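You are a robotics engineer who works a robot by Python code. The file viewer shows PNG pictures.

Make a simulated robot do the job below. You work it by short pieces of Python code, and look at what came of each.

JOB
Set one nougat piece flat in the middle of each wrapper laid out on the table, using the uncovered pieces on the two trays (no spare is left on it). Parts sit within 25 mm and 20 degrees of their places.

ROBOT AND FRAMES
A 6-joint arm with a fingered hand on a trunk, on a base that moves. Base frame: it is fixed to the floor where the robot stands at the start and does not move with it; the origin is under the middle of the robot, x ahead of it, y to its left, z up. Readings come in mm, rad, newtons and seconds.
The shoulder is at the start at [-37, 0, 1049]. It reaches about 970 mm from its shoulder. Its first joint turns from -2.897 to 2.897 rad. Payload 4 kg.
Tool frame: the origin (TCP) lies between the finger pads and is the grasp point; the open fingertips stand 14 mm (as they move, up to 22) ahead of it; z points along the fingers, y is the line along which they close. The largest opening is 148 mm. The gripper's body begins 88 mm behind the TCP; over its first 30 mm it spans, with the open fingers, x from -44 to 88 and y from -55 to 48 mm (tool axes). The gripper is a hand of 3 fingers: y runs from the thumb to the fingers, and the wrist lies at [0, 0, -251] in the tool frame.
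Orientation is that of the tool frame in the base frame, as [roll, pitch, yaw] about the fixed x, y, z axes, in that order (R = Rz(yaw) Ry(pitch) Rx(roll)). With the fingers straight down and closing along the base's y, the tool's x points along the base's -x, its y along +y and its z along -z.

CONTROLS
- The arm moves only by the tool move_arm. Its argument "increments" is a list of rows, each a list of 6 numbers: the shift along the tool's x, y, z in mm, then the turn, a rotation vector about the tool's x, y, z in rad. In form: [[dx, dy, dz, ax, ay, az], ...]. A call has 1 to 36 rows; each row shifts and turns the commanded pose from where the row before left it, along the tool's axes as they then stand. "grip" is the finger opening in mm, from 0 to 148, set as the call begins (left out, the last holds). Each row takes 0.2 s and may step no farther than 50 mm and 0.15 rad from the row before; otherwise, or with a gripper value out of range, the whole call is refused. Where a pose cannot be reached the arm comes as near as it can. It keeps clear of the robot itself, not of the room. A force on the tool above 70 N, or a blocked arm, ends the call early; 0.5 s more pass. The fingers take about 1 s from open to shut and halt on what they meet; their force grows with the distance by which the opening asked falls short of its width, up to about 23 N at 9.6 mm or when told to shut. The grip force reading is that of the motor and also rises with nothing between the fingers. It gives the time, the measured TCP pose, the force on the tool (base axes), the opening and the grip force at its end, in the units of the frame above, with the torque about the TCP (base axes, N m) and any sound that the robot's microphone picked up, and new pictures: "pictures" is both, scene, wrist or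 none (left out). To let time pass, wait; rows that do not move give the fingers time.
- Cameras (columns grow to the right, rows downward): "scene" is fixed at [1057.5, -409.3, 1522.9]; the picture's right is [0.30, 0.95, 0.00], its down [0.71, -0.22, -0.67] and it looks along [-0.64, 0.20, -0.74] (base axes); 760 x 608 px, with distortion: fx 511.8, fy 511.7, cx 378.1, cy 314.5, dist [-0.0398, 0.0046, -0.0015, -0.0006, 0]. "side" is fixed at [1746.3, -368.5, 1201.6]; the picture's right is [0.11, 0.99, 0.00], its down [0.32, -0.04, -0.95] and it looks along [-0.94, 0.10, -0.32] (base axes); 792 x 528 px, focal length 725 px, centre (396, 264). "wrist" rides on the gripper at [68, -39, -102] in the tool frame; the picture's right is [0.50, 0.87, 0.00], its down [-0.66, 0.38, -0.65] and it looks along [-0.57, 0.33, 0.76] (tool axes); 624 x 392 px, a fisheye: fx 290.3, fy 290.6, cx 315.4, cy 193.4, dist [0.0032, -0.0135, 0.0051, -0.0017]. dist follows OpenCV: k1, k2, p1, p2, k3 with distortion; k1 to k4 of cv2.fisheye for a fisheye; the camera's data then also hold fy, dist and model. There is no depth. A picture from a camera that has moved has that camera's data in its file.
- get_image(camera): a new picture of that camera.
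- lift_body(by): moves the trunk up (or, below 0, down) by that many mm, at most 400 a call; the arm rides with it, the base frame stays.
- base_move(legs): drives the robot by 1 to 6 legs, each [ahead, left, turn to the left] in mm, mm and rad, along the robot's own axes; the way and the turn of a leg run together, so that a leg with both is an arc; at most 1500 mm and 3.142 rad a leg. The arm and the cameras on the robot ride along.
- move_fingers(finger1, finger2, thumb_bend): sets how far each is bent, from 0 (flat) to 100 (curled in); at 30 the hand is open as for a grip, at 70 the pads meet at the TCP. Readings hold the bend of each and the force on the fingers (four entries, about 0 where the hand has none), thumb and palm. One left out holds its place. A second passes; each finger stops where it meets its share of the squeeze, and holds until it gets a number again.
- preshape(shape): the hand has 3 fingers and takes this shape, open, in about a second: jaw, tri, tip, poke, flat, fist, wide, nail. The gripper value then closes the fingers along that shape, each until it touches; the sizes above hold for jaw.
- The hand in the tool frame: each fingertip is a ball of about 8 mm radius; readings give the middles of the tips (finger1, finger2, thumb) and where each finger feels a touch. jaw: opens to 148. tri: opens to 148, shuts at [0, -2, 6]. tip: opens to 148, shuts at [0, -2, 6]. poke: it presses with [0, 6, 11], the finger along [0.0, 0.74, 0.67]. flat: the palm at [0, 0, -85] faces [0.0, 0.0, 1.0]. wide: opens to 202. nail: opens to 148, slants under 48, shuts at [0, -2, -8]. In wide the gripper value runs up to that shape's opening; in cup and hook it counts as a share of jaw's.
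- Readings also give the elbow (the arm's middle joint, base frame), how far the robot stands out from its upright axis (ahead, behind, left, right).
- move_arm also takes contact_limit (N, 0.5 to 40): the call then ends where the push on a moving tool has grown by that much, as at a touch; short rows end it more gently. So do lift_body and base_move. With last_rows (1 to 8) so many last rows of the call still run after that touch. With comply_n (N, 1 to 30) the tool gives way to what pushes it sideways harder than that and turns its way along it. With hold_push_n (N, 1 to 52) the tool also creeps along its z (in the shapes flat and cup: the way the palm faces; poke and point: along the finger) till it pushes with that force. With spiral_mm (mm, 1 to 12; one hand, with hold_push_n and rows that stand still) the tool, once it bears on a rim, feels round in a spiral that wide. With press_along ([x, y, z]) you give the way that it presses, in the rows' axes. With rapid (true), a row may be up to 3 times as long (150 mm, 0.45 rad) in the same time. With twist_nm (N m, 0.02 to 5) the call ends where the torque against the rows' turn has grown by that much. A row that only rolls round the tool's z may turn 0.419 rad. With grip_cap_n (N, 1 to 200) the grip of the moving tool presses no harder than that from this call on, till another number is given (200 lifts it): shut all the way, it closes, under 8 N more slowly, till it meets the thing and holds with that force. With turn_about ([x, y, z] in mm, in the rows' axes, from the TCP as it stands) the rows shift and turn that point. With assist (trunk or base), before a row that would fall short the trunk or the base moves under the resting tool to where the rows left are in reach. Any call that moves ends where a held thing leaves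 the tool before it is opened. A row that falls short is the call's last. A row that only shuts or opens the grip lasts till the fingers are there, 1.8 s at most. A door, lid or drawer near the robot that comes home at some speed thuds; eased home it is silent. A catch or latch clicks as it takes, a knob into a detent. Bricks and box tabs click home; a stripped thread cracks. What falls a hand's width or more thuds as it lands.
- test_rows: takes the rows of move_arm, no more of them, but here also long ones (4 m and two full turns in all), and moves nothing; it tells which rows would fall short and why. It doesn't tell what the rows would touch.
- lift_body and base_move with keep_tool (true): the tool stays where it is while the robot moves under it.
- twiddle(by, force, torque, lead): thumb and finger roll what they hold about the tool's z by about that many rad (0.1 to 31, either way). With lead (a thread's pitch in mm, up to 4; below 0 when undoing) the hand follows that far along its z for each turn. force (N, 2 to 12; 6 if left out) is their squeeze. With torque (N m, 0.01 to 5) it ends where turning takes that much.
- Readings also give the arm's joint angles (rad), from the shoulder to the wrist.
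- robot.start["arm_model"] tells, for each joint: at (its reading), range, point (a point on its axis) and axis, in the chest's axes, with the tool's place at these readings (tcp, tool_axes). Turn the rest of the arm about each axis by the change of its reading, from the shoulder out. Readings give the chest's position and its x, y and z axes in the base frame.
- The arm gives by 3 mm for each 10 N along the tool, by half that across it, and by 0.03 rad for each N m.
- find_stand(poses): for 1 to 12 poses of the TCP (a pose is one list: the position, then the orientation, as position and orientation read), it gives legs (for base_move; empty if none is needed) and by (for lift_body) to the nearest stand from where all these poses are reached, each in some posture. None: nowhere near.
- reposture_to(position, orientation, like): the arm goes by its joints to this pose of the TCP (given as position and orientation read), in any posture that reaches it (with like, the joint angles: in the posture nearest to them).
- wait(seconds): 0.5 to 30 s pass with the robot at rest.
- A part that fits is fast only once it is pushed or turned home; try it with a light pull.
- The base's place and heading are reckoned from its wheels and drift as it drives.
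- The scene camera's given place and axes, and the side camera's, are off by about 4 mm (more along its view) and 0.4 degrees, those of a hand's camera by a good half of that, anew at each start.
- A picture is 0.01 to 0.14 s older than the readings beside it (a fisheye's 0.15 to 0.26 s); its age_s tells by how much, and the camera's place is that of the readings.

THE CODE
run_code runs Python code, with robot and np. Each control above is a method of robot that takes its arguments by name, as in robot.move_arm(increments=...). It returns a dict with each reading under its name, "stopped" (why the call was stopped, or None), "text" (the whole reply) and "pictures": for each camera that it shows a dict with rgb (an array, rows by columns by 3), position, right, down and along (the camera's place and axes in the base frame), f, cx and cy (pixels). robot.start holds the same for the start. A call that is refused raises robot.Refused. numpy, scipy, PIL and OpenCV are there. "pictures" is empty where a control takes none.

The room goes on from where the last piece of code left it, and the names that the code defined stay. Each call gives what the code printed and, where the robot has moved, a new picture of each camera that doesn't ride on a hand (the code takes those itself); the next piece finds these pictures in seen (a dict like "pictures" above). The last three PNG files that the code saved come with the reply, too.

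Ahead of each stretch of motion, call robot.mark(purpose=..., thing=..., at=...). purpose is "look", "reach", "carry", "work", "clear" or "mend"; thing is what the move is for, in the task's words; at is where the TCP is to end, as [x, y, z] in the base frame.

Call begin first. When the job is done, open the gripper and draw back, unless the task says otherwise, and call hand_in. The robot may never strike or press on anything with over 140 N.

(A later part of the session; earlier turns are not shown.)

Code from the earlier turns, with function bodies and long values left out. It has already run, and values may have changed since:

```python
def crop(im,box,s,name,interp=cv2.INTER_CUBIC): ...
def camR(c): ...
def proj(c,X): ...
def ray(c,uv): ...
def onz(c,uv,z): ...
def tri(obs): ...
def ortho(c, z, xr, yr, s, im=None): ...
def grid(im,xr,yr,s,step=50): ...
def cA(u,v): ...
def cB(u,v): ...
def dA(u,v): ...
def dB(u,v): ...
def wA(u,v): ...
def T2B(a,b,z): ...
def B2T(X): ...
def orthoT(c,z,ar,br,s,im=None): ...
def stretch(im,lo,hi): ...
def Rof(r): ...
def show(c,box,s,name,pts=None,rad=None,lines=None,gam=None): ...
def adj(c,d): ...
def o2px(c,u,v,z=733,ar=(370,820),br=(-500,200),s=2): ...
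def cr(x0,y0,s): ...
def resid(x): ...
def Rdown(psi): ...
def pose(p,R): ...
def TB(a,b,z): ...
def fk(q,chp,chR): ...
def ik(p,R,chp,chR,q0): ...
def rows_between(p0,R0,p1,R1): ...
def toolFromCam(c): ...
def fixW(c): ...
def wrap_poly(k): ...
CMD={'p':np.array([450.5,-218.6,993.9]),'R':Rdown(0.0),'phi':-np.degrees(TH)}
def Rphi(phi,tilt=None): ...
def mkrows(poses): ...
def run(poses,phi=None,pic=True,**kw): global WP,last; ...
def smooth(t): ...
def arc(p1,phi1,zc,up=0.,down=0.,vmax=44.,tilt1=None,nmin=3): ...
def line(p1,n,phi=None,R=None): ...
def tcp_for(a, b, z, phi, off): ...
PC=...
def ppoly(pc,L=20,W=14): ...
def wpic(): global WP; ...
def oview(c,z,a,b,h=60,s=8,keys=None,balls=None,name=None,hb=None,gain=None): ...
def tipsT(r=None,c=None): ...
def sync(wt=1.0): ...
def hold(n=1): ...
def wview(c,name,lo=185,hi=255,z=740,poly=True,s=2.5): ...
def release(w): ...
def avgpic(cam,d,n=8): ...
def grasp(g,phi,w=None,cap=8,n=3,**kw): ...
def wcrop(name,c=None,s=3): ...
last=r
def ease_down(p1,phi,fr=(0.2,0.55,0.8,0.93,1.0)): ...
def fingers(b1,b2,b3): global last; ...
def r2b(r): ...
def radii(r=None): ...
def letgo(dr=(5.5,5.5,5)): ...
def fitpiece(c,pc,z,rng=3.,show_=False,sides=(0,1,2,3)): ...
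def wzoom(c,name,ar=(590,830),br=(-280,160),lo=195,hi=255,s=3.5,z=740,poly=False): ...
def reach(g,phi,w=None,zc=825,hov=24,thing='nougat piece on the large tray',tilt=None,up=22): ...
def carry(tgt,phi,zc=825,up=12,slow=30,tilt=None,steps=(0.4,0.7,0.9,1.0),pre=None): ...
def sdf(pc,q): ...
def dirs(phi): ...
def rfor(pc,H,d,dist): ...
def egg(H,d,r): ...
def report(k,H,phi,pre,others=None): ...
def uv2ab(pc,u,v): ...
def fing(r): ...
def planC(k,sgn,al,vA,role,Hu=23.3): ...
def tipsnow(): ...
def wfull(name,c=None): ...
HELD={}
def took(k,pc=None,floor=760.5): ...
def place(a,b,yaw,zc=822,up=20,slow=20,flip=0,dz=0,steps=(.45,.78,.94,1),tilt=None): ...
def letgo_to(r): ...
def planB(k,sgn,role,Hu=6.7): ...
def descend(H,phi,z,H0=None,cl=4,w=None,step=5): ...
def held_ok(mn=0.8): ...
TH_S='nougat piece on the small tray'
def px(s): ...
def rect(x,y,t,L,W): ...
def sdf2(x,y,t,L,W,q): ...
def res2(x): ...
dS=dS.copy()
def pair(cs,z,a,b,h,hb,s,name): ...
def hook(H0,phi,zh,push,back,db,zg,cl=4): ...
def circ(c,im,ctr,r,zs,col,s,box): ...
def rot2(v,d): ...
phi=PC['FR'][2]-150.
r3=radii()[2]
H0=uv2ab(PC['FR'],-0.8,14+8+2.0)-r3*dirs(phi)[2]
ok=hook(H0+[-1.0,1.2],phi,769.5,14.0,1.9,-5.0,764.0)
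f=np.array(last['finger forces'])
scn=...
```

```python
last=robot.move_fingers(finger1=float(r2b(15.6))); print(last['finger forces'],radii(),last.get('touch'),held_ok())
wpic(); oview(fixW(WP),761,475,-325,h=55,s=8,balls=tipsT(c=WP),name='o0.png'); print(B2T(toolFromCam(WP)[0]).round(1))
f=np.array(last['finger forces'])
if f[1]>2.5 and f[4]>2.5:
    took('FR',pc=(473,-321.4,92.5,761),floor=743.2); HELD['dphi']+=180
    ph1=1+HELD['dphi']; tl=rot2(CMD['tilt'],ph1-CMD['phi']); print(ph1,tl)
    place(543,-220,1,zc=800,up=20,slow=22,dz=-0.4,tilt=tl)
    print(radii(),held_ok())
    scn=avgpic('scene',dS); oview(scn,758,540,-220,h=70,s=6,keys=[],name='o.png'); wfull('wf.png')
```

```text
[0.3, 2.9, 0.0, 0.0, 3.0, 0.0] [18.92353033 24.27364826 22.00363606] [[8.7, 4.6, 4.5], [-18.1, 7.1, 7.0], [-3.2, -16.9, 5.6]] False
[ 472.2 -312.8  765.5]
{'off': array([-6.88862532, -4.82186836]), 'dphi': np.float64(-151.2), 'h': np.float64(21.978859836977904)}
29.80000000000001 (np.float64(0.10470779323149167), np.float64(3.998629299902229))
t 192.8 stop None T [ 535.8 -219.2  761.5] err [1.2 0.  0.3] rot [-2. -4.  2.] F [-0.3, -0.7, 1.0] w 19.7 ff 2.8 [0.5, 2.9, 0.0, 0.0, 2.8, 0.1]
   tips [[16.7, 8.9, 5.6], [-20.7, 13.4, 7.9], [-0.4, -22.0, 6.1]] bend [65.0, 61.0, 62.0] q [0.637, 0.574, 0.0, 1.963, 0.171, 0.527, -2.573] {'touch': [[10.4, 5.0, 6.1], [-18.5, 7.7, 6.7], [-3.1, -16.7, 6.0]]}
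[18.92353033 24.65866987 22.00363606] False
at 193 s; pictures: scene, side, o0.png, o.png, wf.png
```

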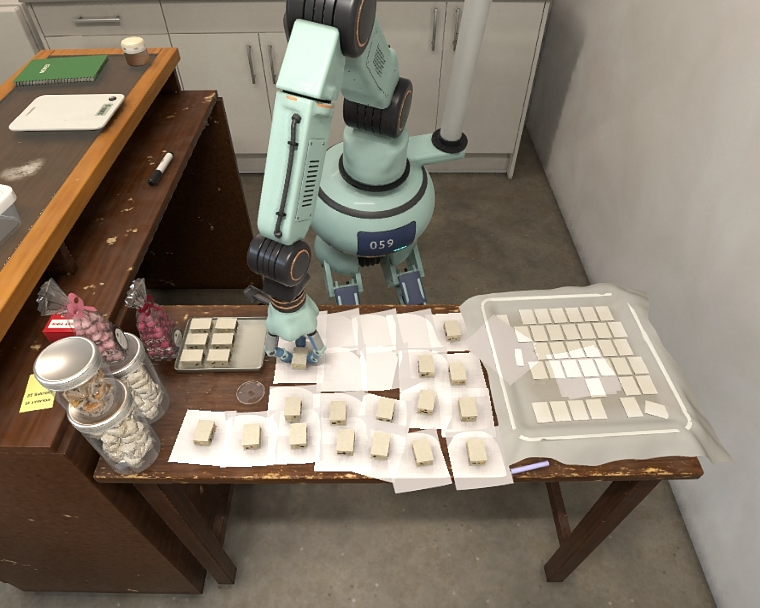

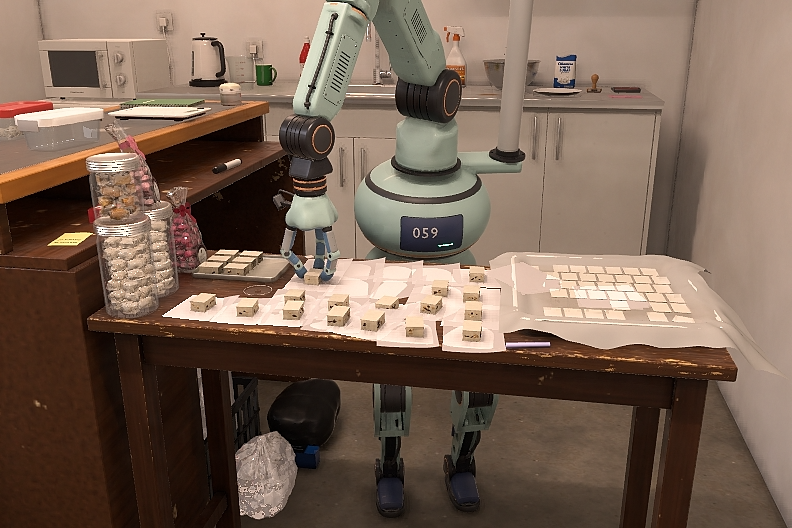

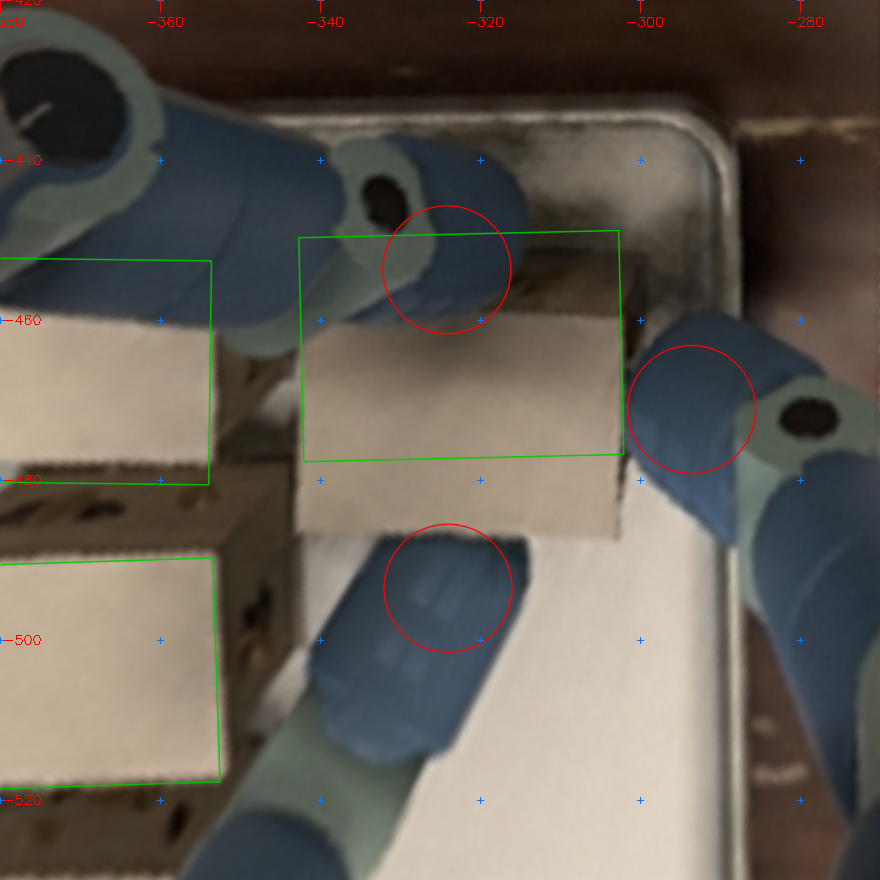

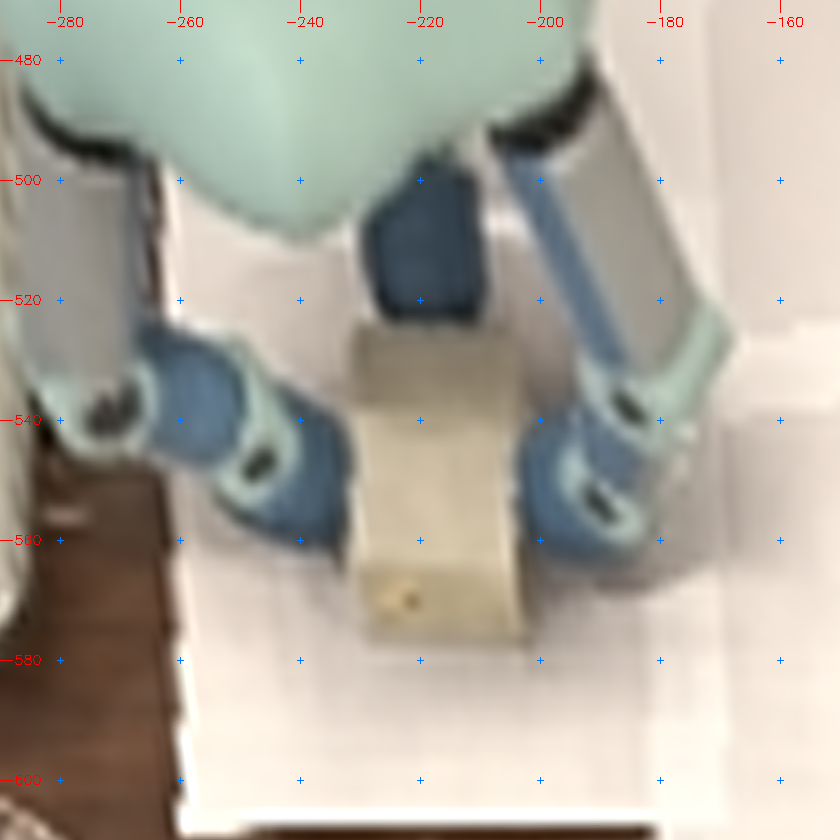

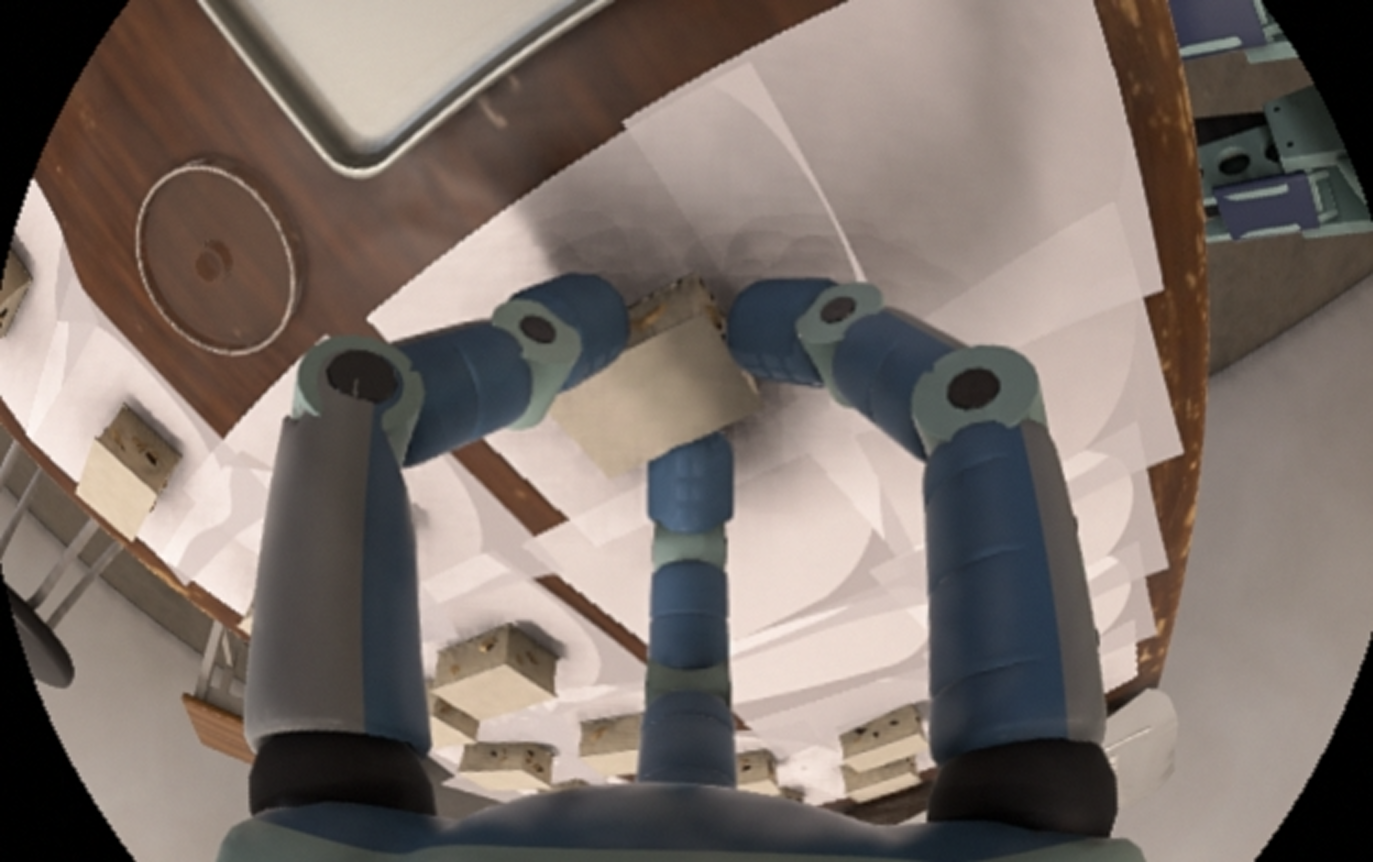

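```python
for k in PC:
    f_=fitpiece(scn,PC[k],761,rng=2.3); print(k,PC[k],f_); PC[k]=f_
oview(scn,761,508,-372,h=85,hb=100,s=6,name='o1.png')
letgo_to([22.8,27.0,25.6]); print(radii())
phi=PC['NC'][2]-150.; r3=radii()[2]
H0=uv2ab(PC['NC'],-1.0,14+6.0)-r3*dirs(phi)[2]; print(H0,phi)
reach(TB(*H0,772.2),phi,zc=800,up=24,hov=12,thing=TH_S,tilt=(0,0))
print(radii(),B2T(toolFromCam(WP)[0]).round(1))
oview(fixW(WP),761,540,-375,h=60,s=7,balls=tipsT(c=WP),name='o.png')
scn=avgpic('scene',dS); wview(scn,'w.png',lo=150)
```

```text
FL (np.float64(465.9), np.float64(-424.6), 90.8, 761) (np.float64(465.8), np.float64(-424.4), np.float64(91.8), 761)
FC (np.float64(466.3), np.float64(-373.8), np.float64(89.3), 761) (np.float64(466.0), np.float64(-373.6), np.float64(89.3), 761)
ML (504.9, -424.0, 90.8, 761) (np.float64(505.6), np.float64(-423.8), np.float64(90.8), 761)
MC (np.float64(504.3), np.float64(-373.0), np.float64(91.8), 761) (np.float64(504.7), np.float64(-372.6), np.float64(91.8), 761)
NL (545.7, -423.4, 91.3, 761) (np.float64(545.7), np.float64(-423.4), np.float64(91.3), 761)
NC (544.7, -372.5, 90.3, 761) (np.float64(545.1), np.float64(-372.2), np.float64(90.3), 761)
t 194.1 stop None T [ 535.7 -219.3  761.2] F [0.6, -0.9, -0.2] w 27.7 [0.0, 0.0, 0.0, 0.0, 0.1, 0.0] tips [[20.6, 11.9, 5.9], [-24.1, 13.4, 5.9], [-0.3, -26.7, 5.6]] bend [62.0, 59.0, 59.0] None
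[23.790124   27.57480734 26.70168534]
[ 548.15962644 -359.83296771] -59.7
t 197.7 stop None T [ 549.5 -361.6  784.5] err [ 1.3 -1.8  0.3] rot [3. 2. 5.] F [0.2, -0.1, 0.5] w 27.9 ff 0.0 [0.0, 0.0, 0.1, 0.1, 0.1, 0.0]
   tips [[20.6, 11.9, 5.9], [-24.1, 13.4, 5.9], [-0.3, -26.7, 5.6]] bend [62.0, 59.0, 59.0] q [0.902, 0.66, 0.0, 1.733, 0.234, 0.654, -1.311] {}
[23.790124   27.57480734 26.70168534] [ 548.2 -359.3  784.8]
at 198 s; pictures: scene, side, o1.png, o.png, w.png
```

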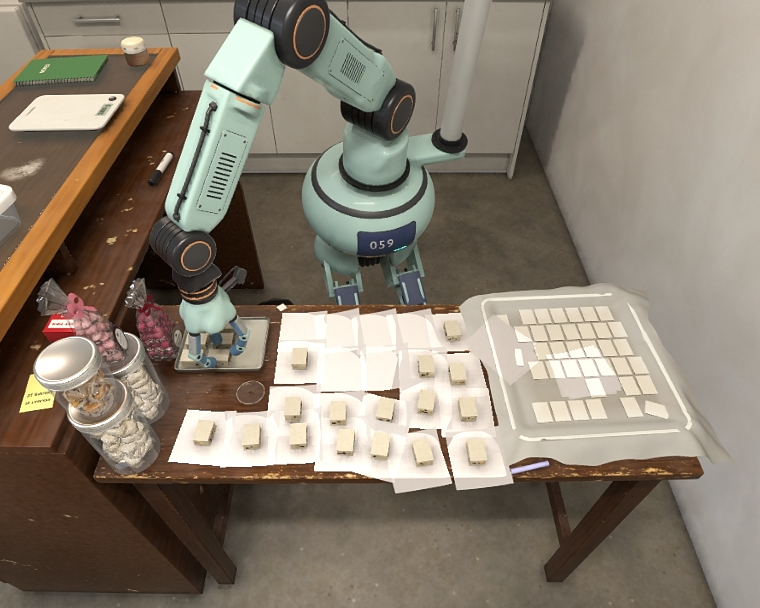

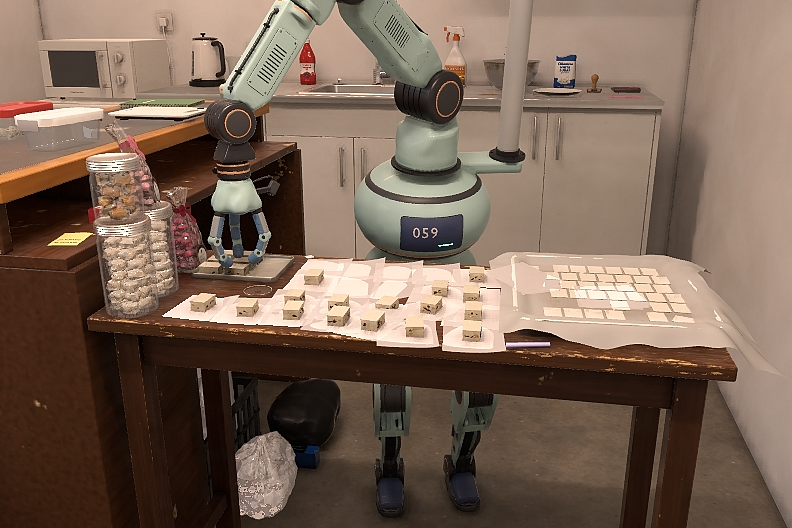

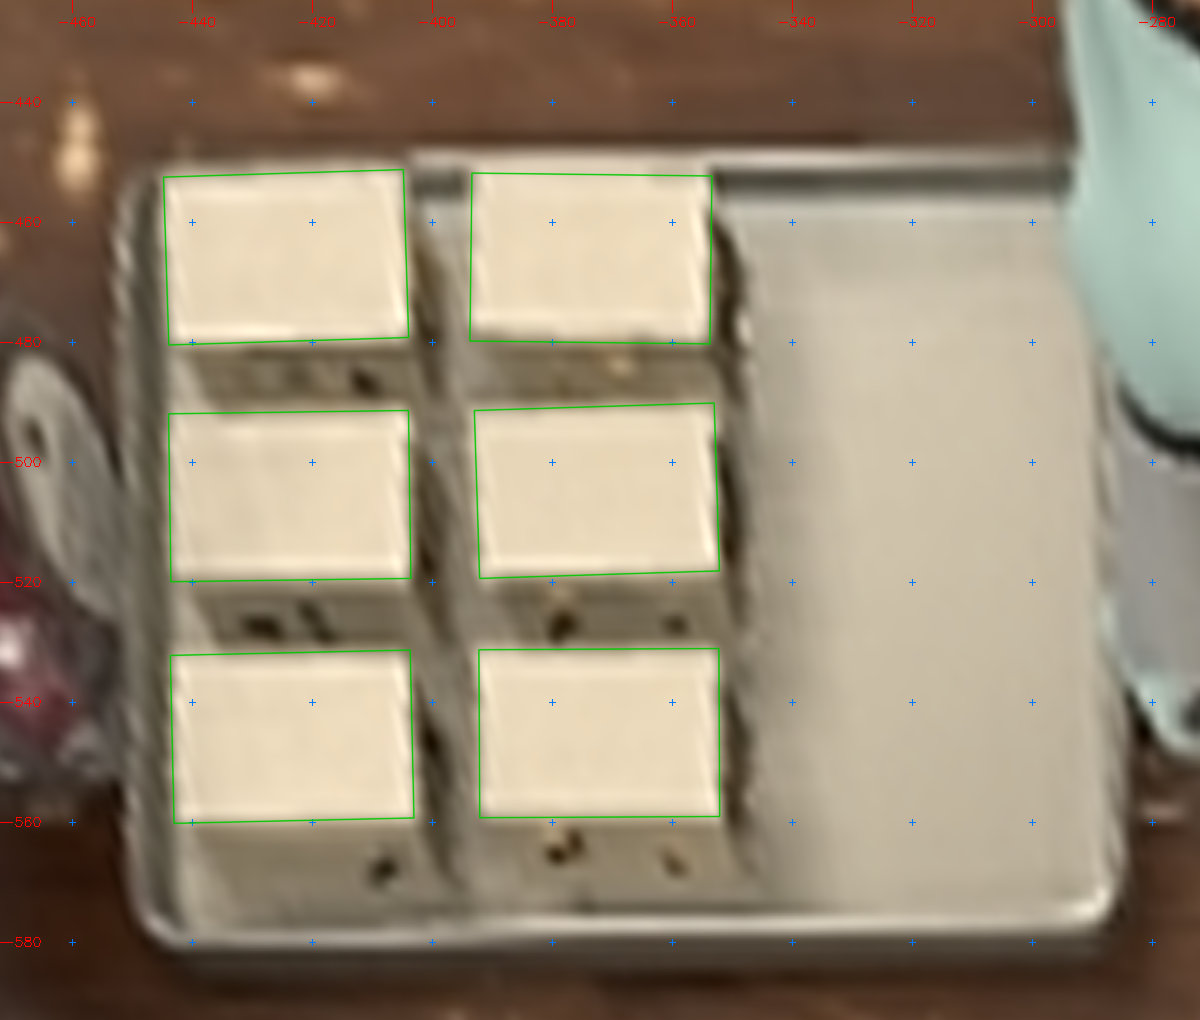

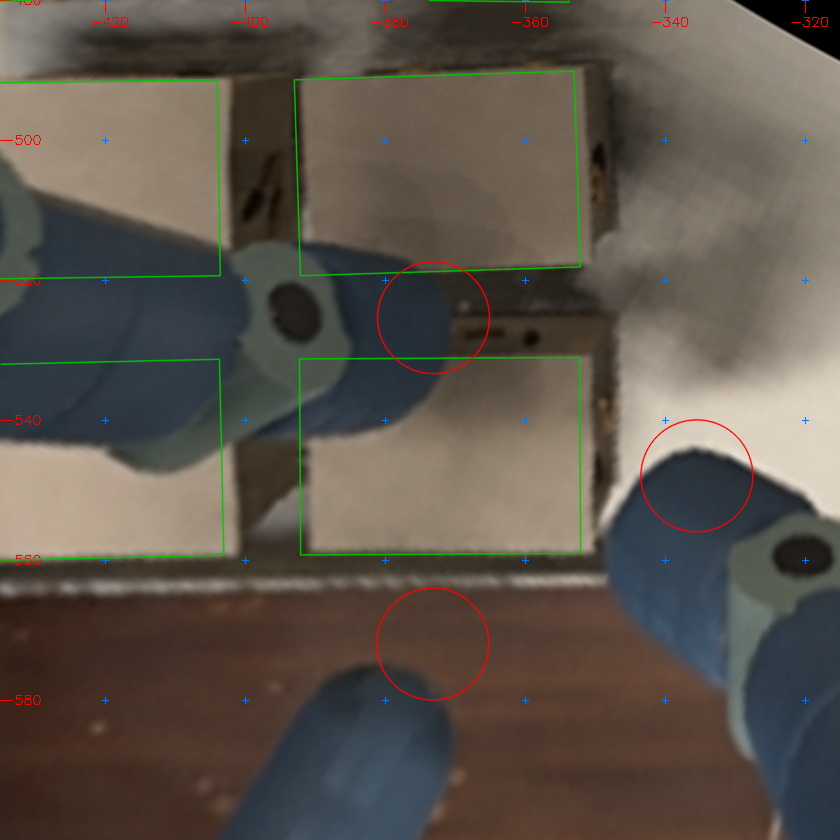

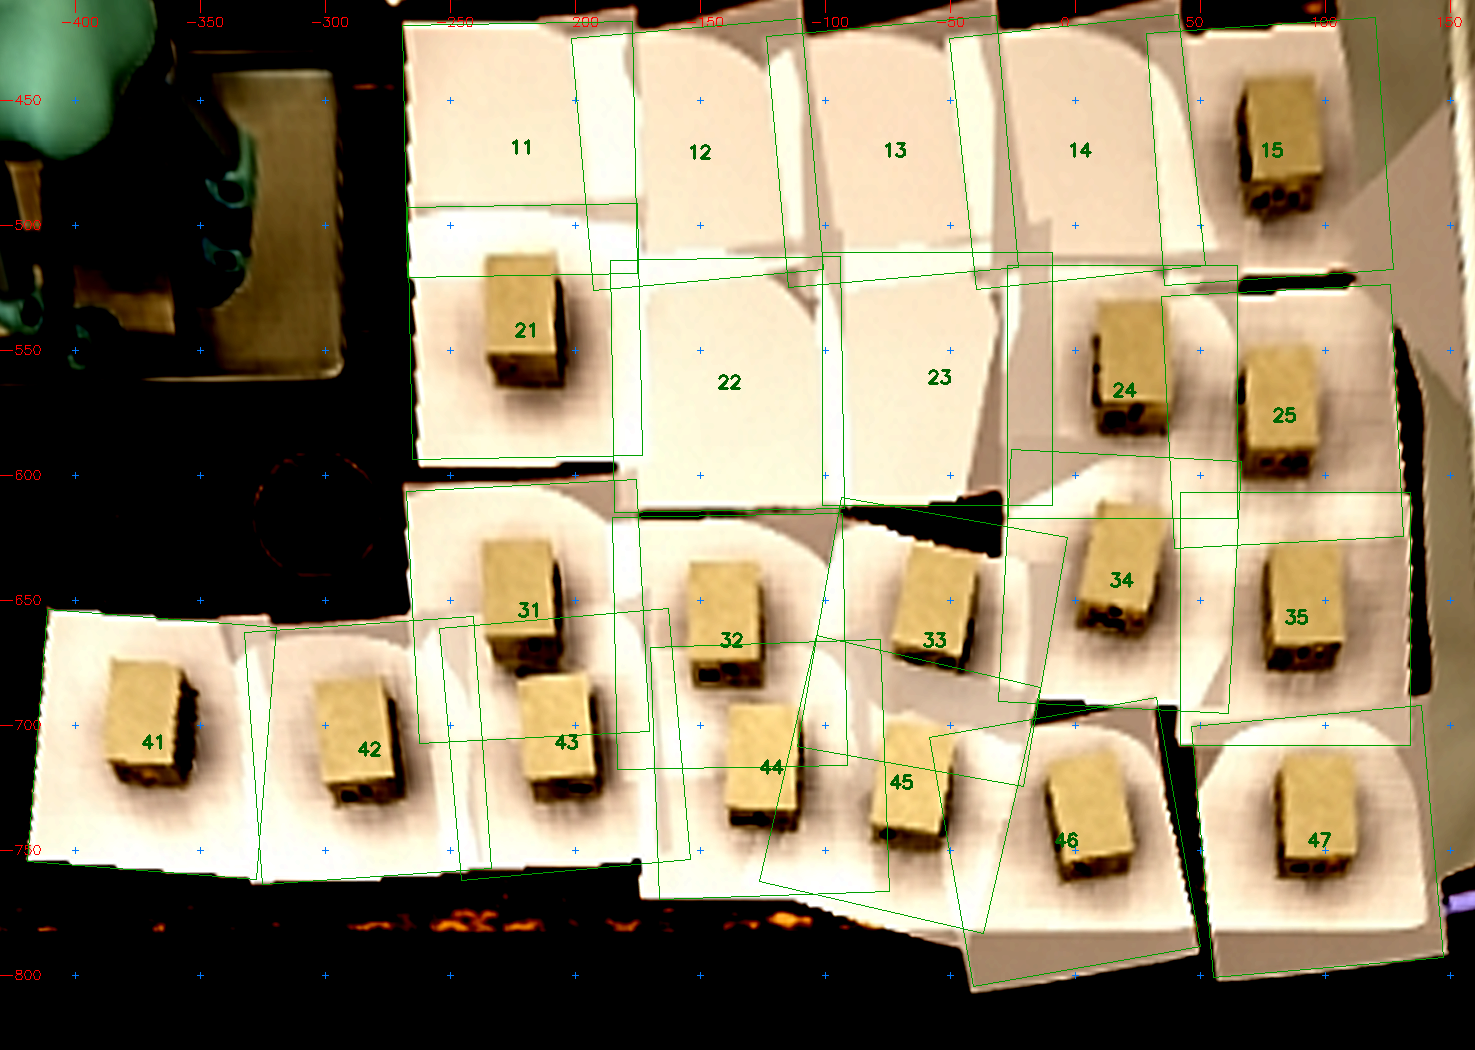

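```python
ok=hook(H0+[-0.2,1.2],phi,772.0,8.2,2.9,-5.6,764.8)
oview(fixW(WP),761,548,-372,h=55,s=8,balls=tipsT(c=WP),name='o0.png'); wfull('wf.png')
```

```text
t 200.2 stop None T [ 552.5 -362.9  766.1] err [-0.8  1.4  1.3] rot [3. 2. 9.] F [0.1, 0.6, -0.2] w 26.8 ff 0.1 [0.0, 0.0, 0.0, 0.0, 0.0, 0.0]
   tips [[20.6, 11.9, 5.9], [-24.1, 13.4, 5.9], [-0.1, -26.1, 5.7]] bend [62.0, 59.0, 61.0] q [0.897, 0.705, 0.0, 1.707, 0.239, 0.634, -1.314] {}
   r [23.8 27.6 26.1] cam [ 553.  -364.4  765.2]
at 200 s; pictures: scene, side, o0.png, wf.png
```

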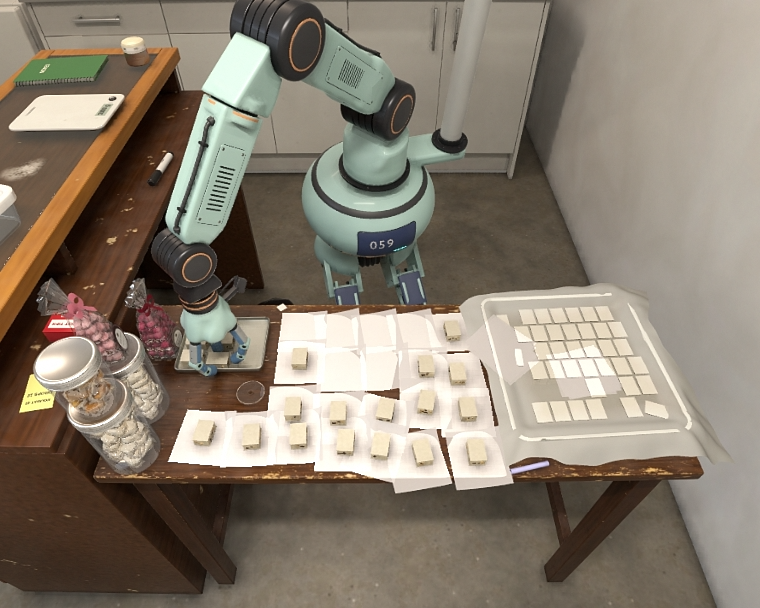

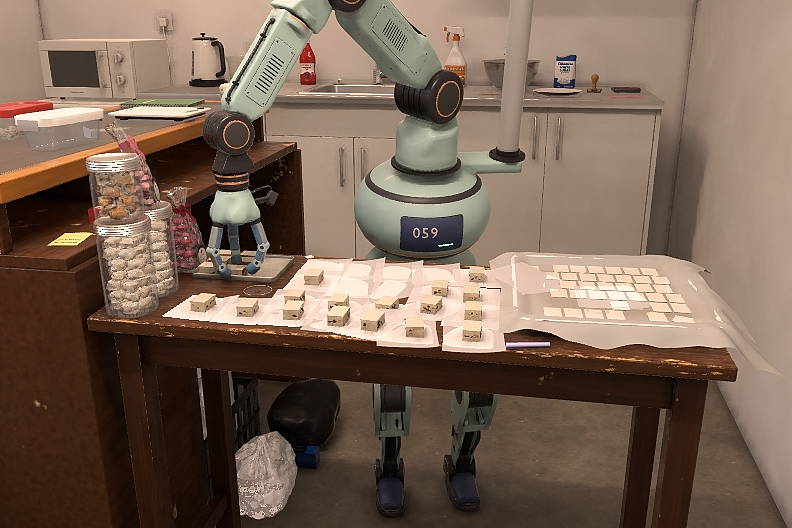

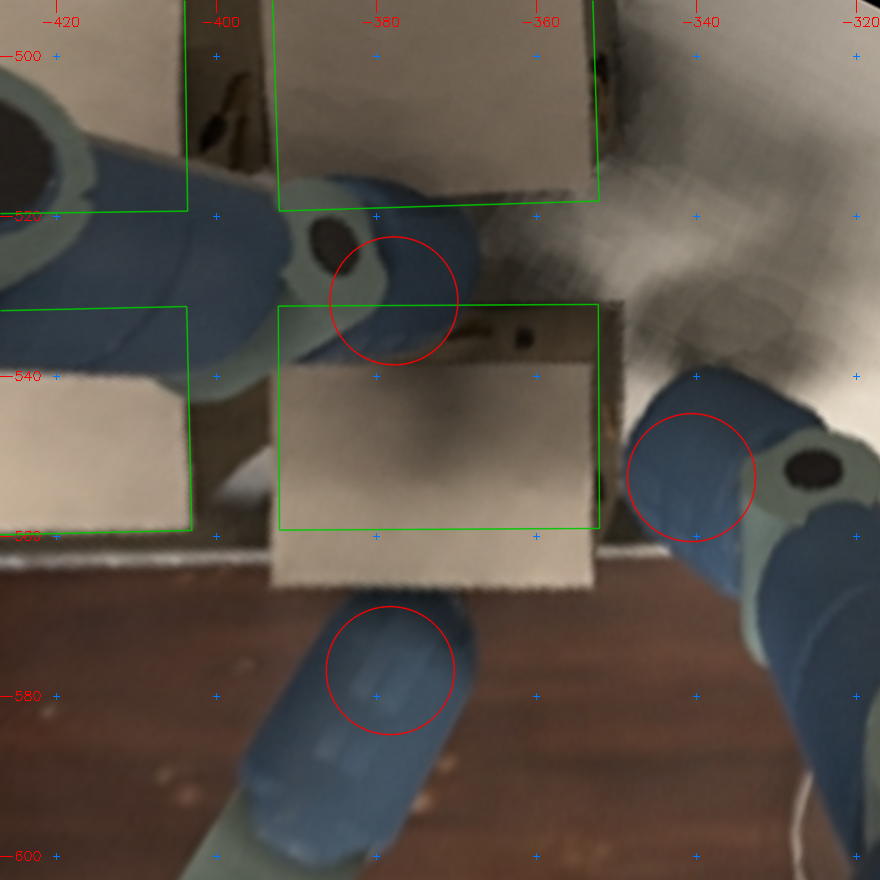

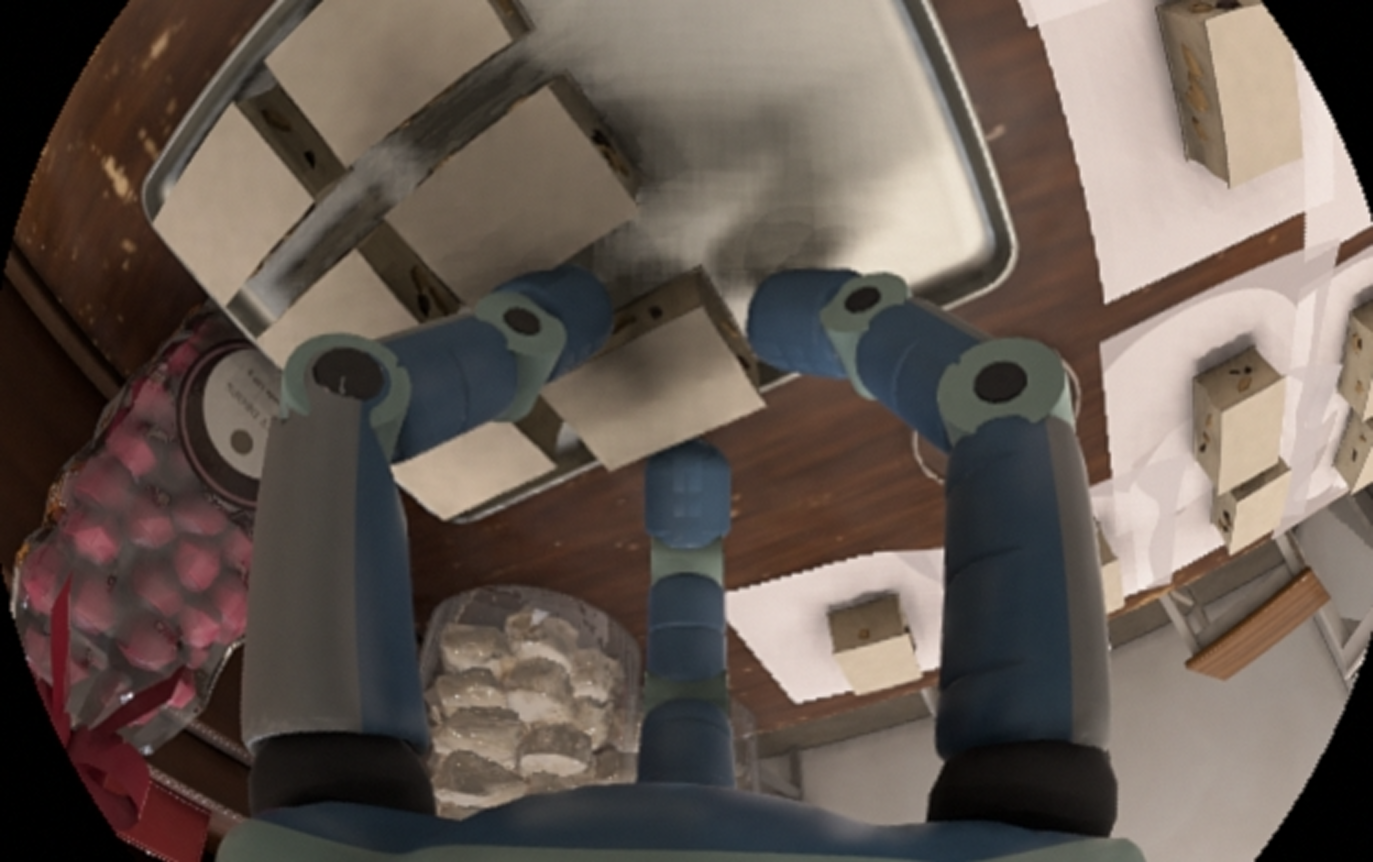

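```python
fingers(*r2b([16.3,21.8,20.5])); print(radii(), held_ok())
wpic(); oview(fixW(WP),761,548,-372,h=55,s=8,balls=tipsT(c=WP),name='o0.png'); print(B2T(toolFromCam(WP)[0]).round(1))
```

```text
t 201.4 stop None T [ 552.3 -362.8  766.3] F [-1.0, 0.4, 1.1] w 19.0 [4.5, 5.7, 0.1, 0.0, 5.8, 0.1] tips [[15.8, 9.1, 6.2], [-21.2, 13.7, 7.0], [0.7, -21.2, 5.4]] bend [64.0, 61.0, 63.0] [[11.5, 7.0, 6.3], [-20.5, 7.0, 9.2], [-2.7, -15.9, 6.4]]
[18.23321146 25.24143419 21.21155346] True
[ 552.8 -364.4  765.4]
at 201 s; pictures: scene, side, o0.png
```

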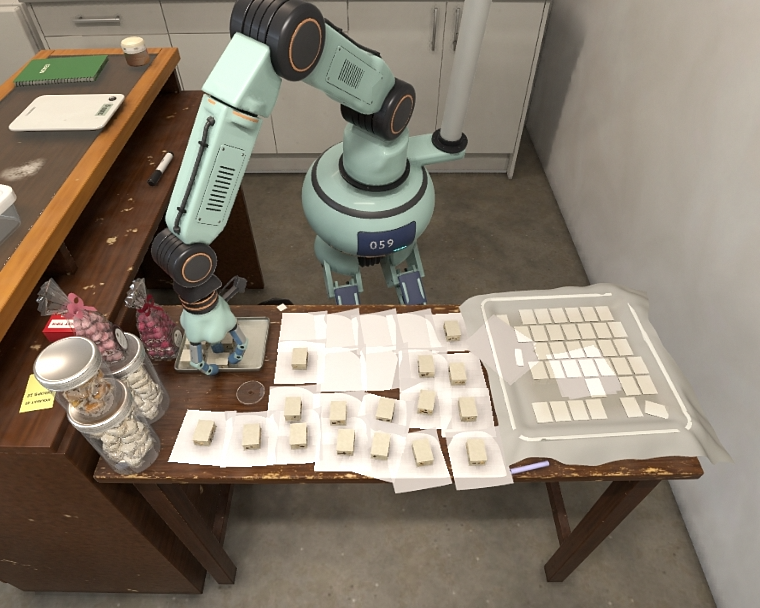

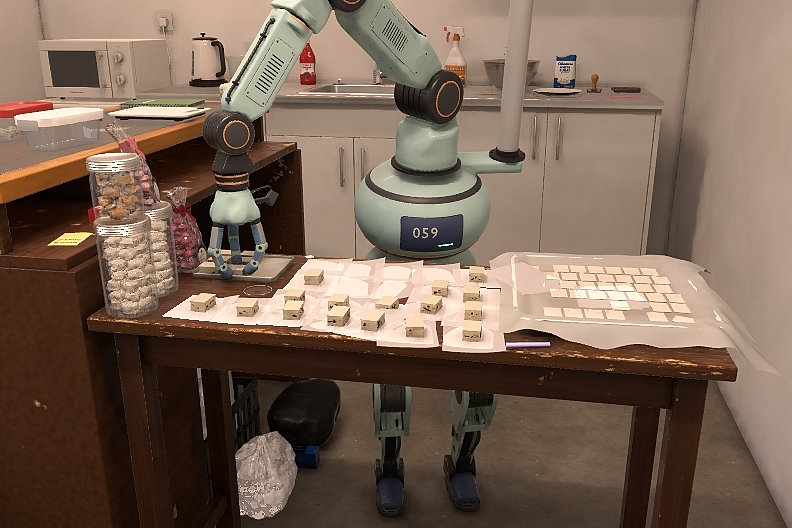

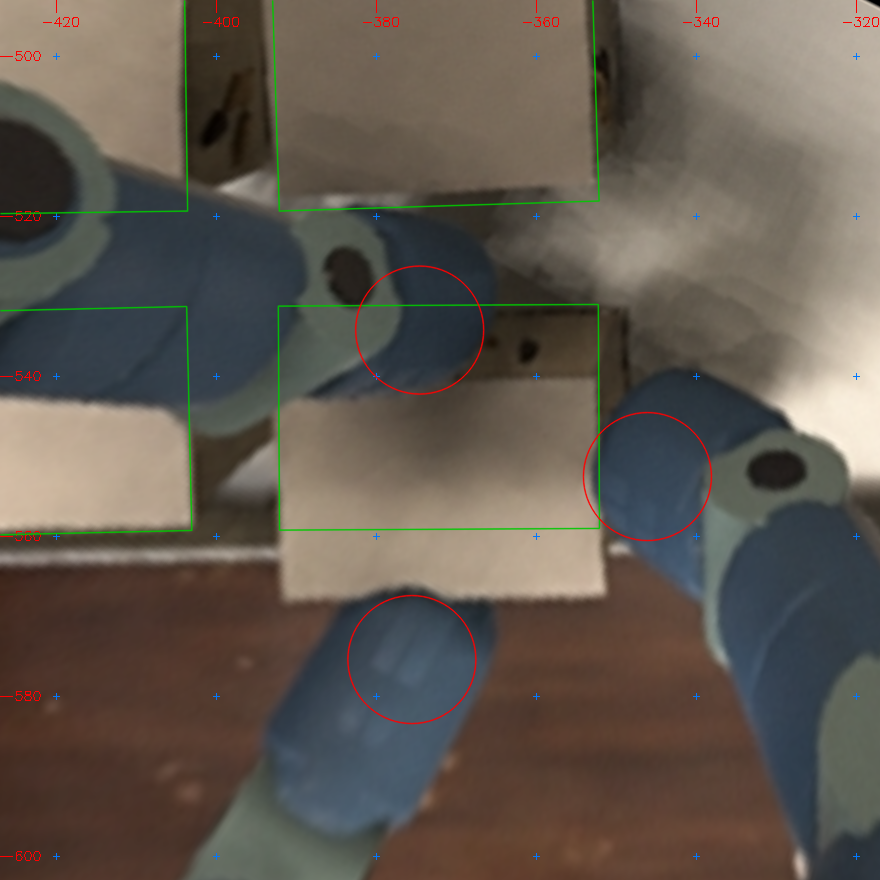

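```python
took('NC',pc=(553.6,-371.4,90.8,761),floor=743.2); HELD['dphi']+=180
robot.mark(purpose='carry',thing='nougat piece to its wrapper',at=TB(462,-222,762).round().tolist())
p0=CMD['p'].copy()
run([(p0+[0,0,z],CMD['R']) for z in (4,10,17)],phi=phi); wpic(); wfull('wf0.png')
if held_ok():
    place(469,-222.5,1,zc=800,up=6,slow=22,dz=-0.4)
    print(radii(),held_ok())
    scn=avgpic('scene',dS); oview(scn,758,470,-220,h=70,s=6,keys=[],name='o.png'); wfull('wf.png')
```

```text
{'off': array([-6.97302251, -3.11478141]), 'dphi': np.float64(-150.5), 'h': np.float64(22.285613407170672)}
t 202.3 stop None T [ 553.6 -363.4  781.2] err [ 0.4  0.8 -0.6] rot [3. 2. 9.] F [-0.5, -0.4, -0.2] w 19.0 ff 7.5 [4.4, 5.5, 0.0, 0.1, 5.7, 0.1]
   tips [[14.6, 9.0, 5.4], [-21.8, 12.1, 7.5], [0.7, -21.2, 5.4]] bend [65.0, 61.0, 63.0] q [0.902, 0.674, 0.0, 1.71, 0.232, 0.663, -1.309] {'touch': [[9.4, 6.9, 5.7], [-19.3, 6.4, 6.3], [-2.9, -15.2, 5.5]]}
t 206.0 stop None T [ 461.4 -224.6  762.4] err [-0.  -1.2  0.9] rot [ 1. -1.  5.] F [-0.6, -0.2, 0.7] w 18.9 ff 8.7 [4.3, 5.6, 0.0, 0.1, 5.8, 0.1]
   tips [[14.6, 9.0, 5.4], [-21.8, 12.1, 7.5], [0.7, -21.2, 5.4]] bend [65.0, 61.0, 63.0] q [0.723, 0.475, 0.0, 2.243, 0.398, 0.312, -2.901] {'touch': [[9.8, 7.3, 6.3], [-19.1, 6.8, 6.5], [-3.4, -15.9, 6.6]]}
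[17.15109326 24.93290998 21.21155346] True
at 206 s; pictures: scene, side, wf0.png, o.png, wf.png
```

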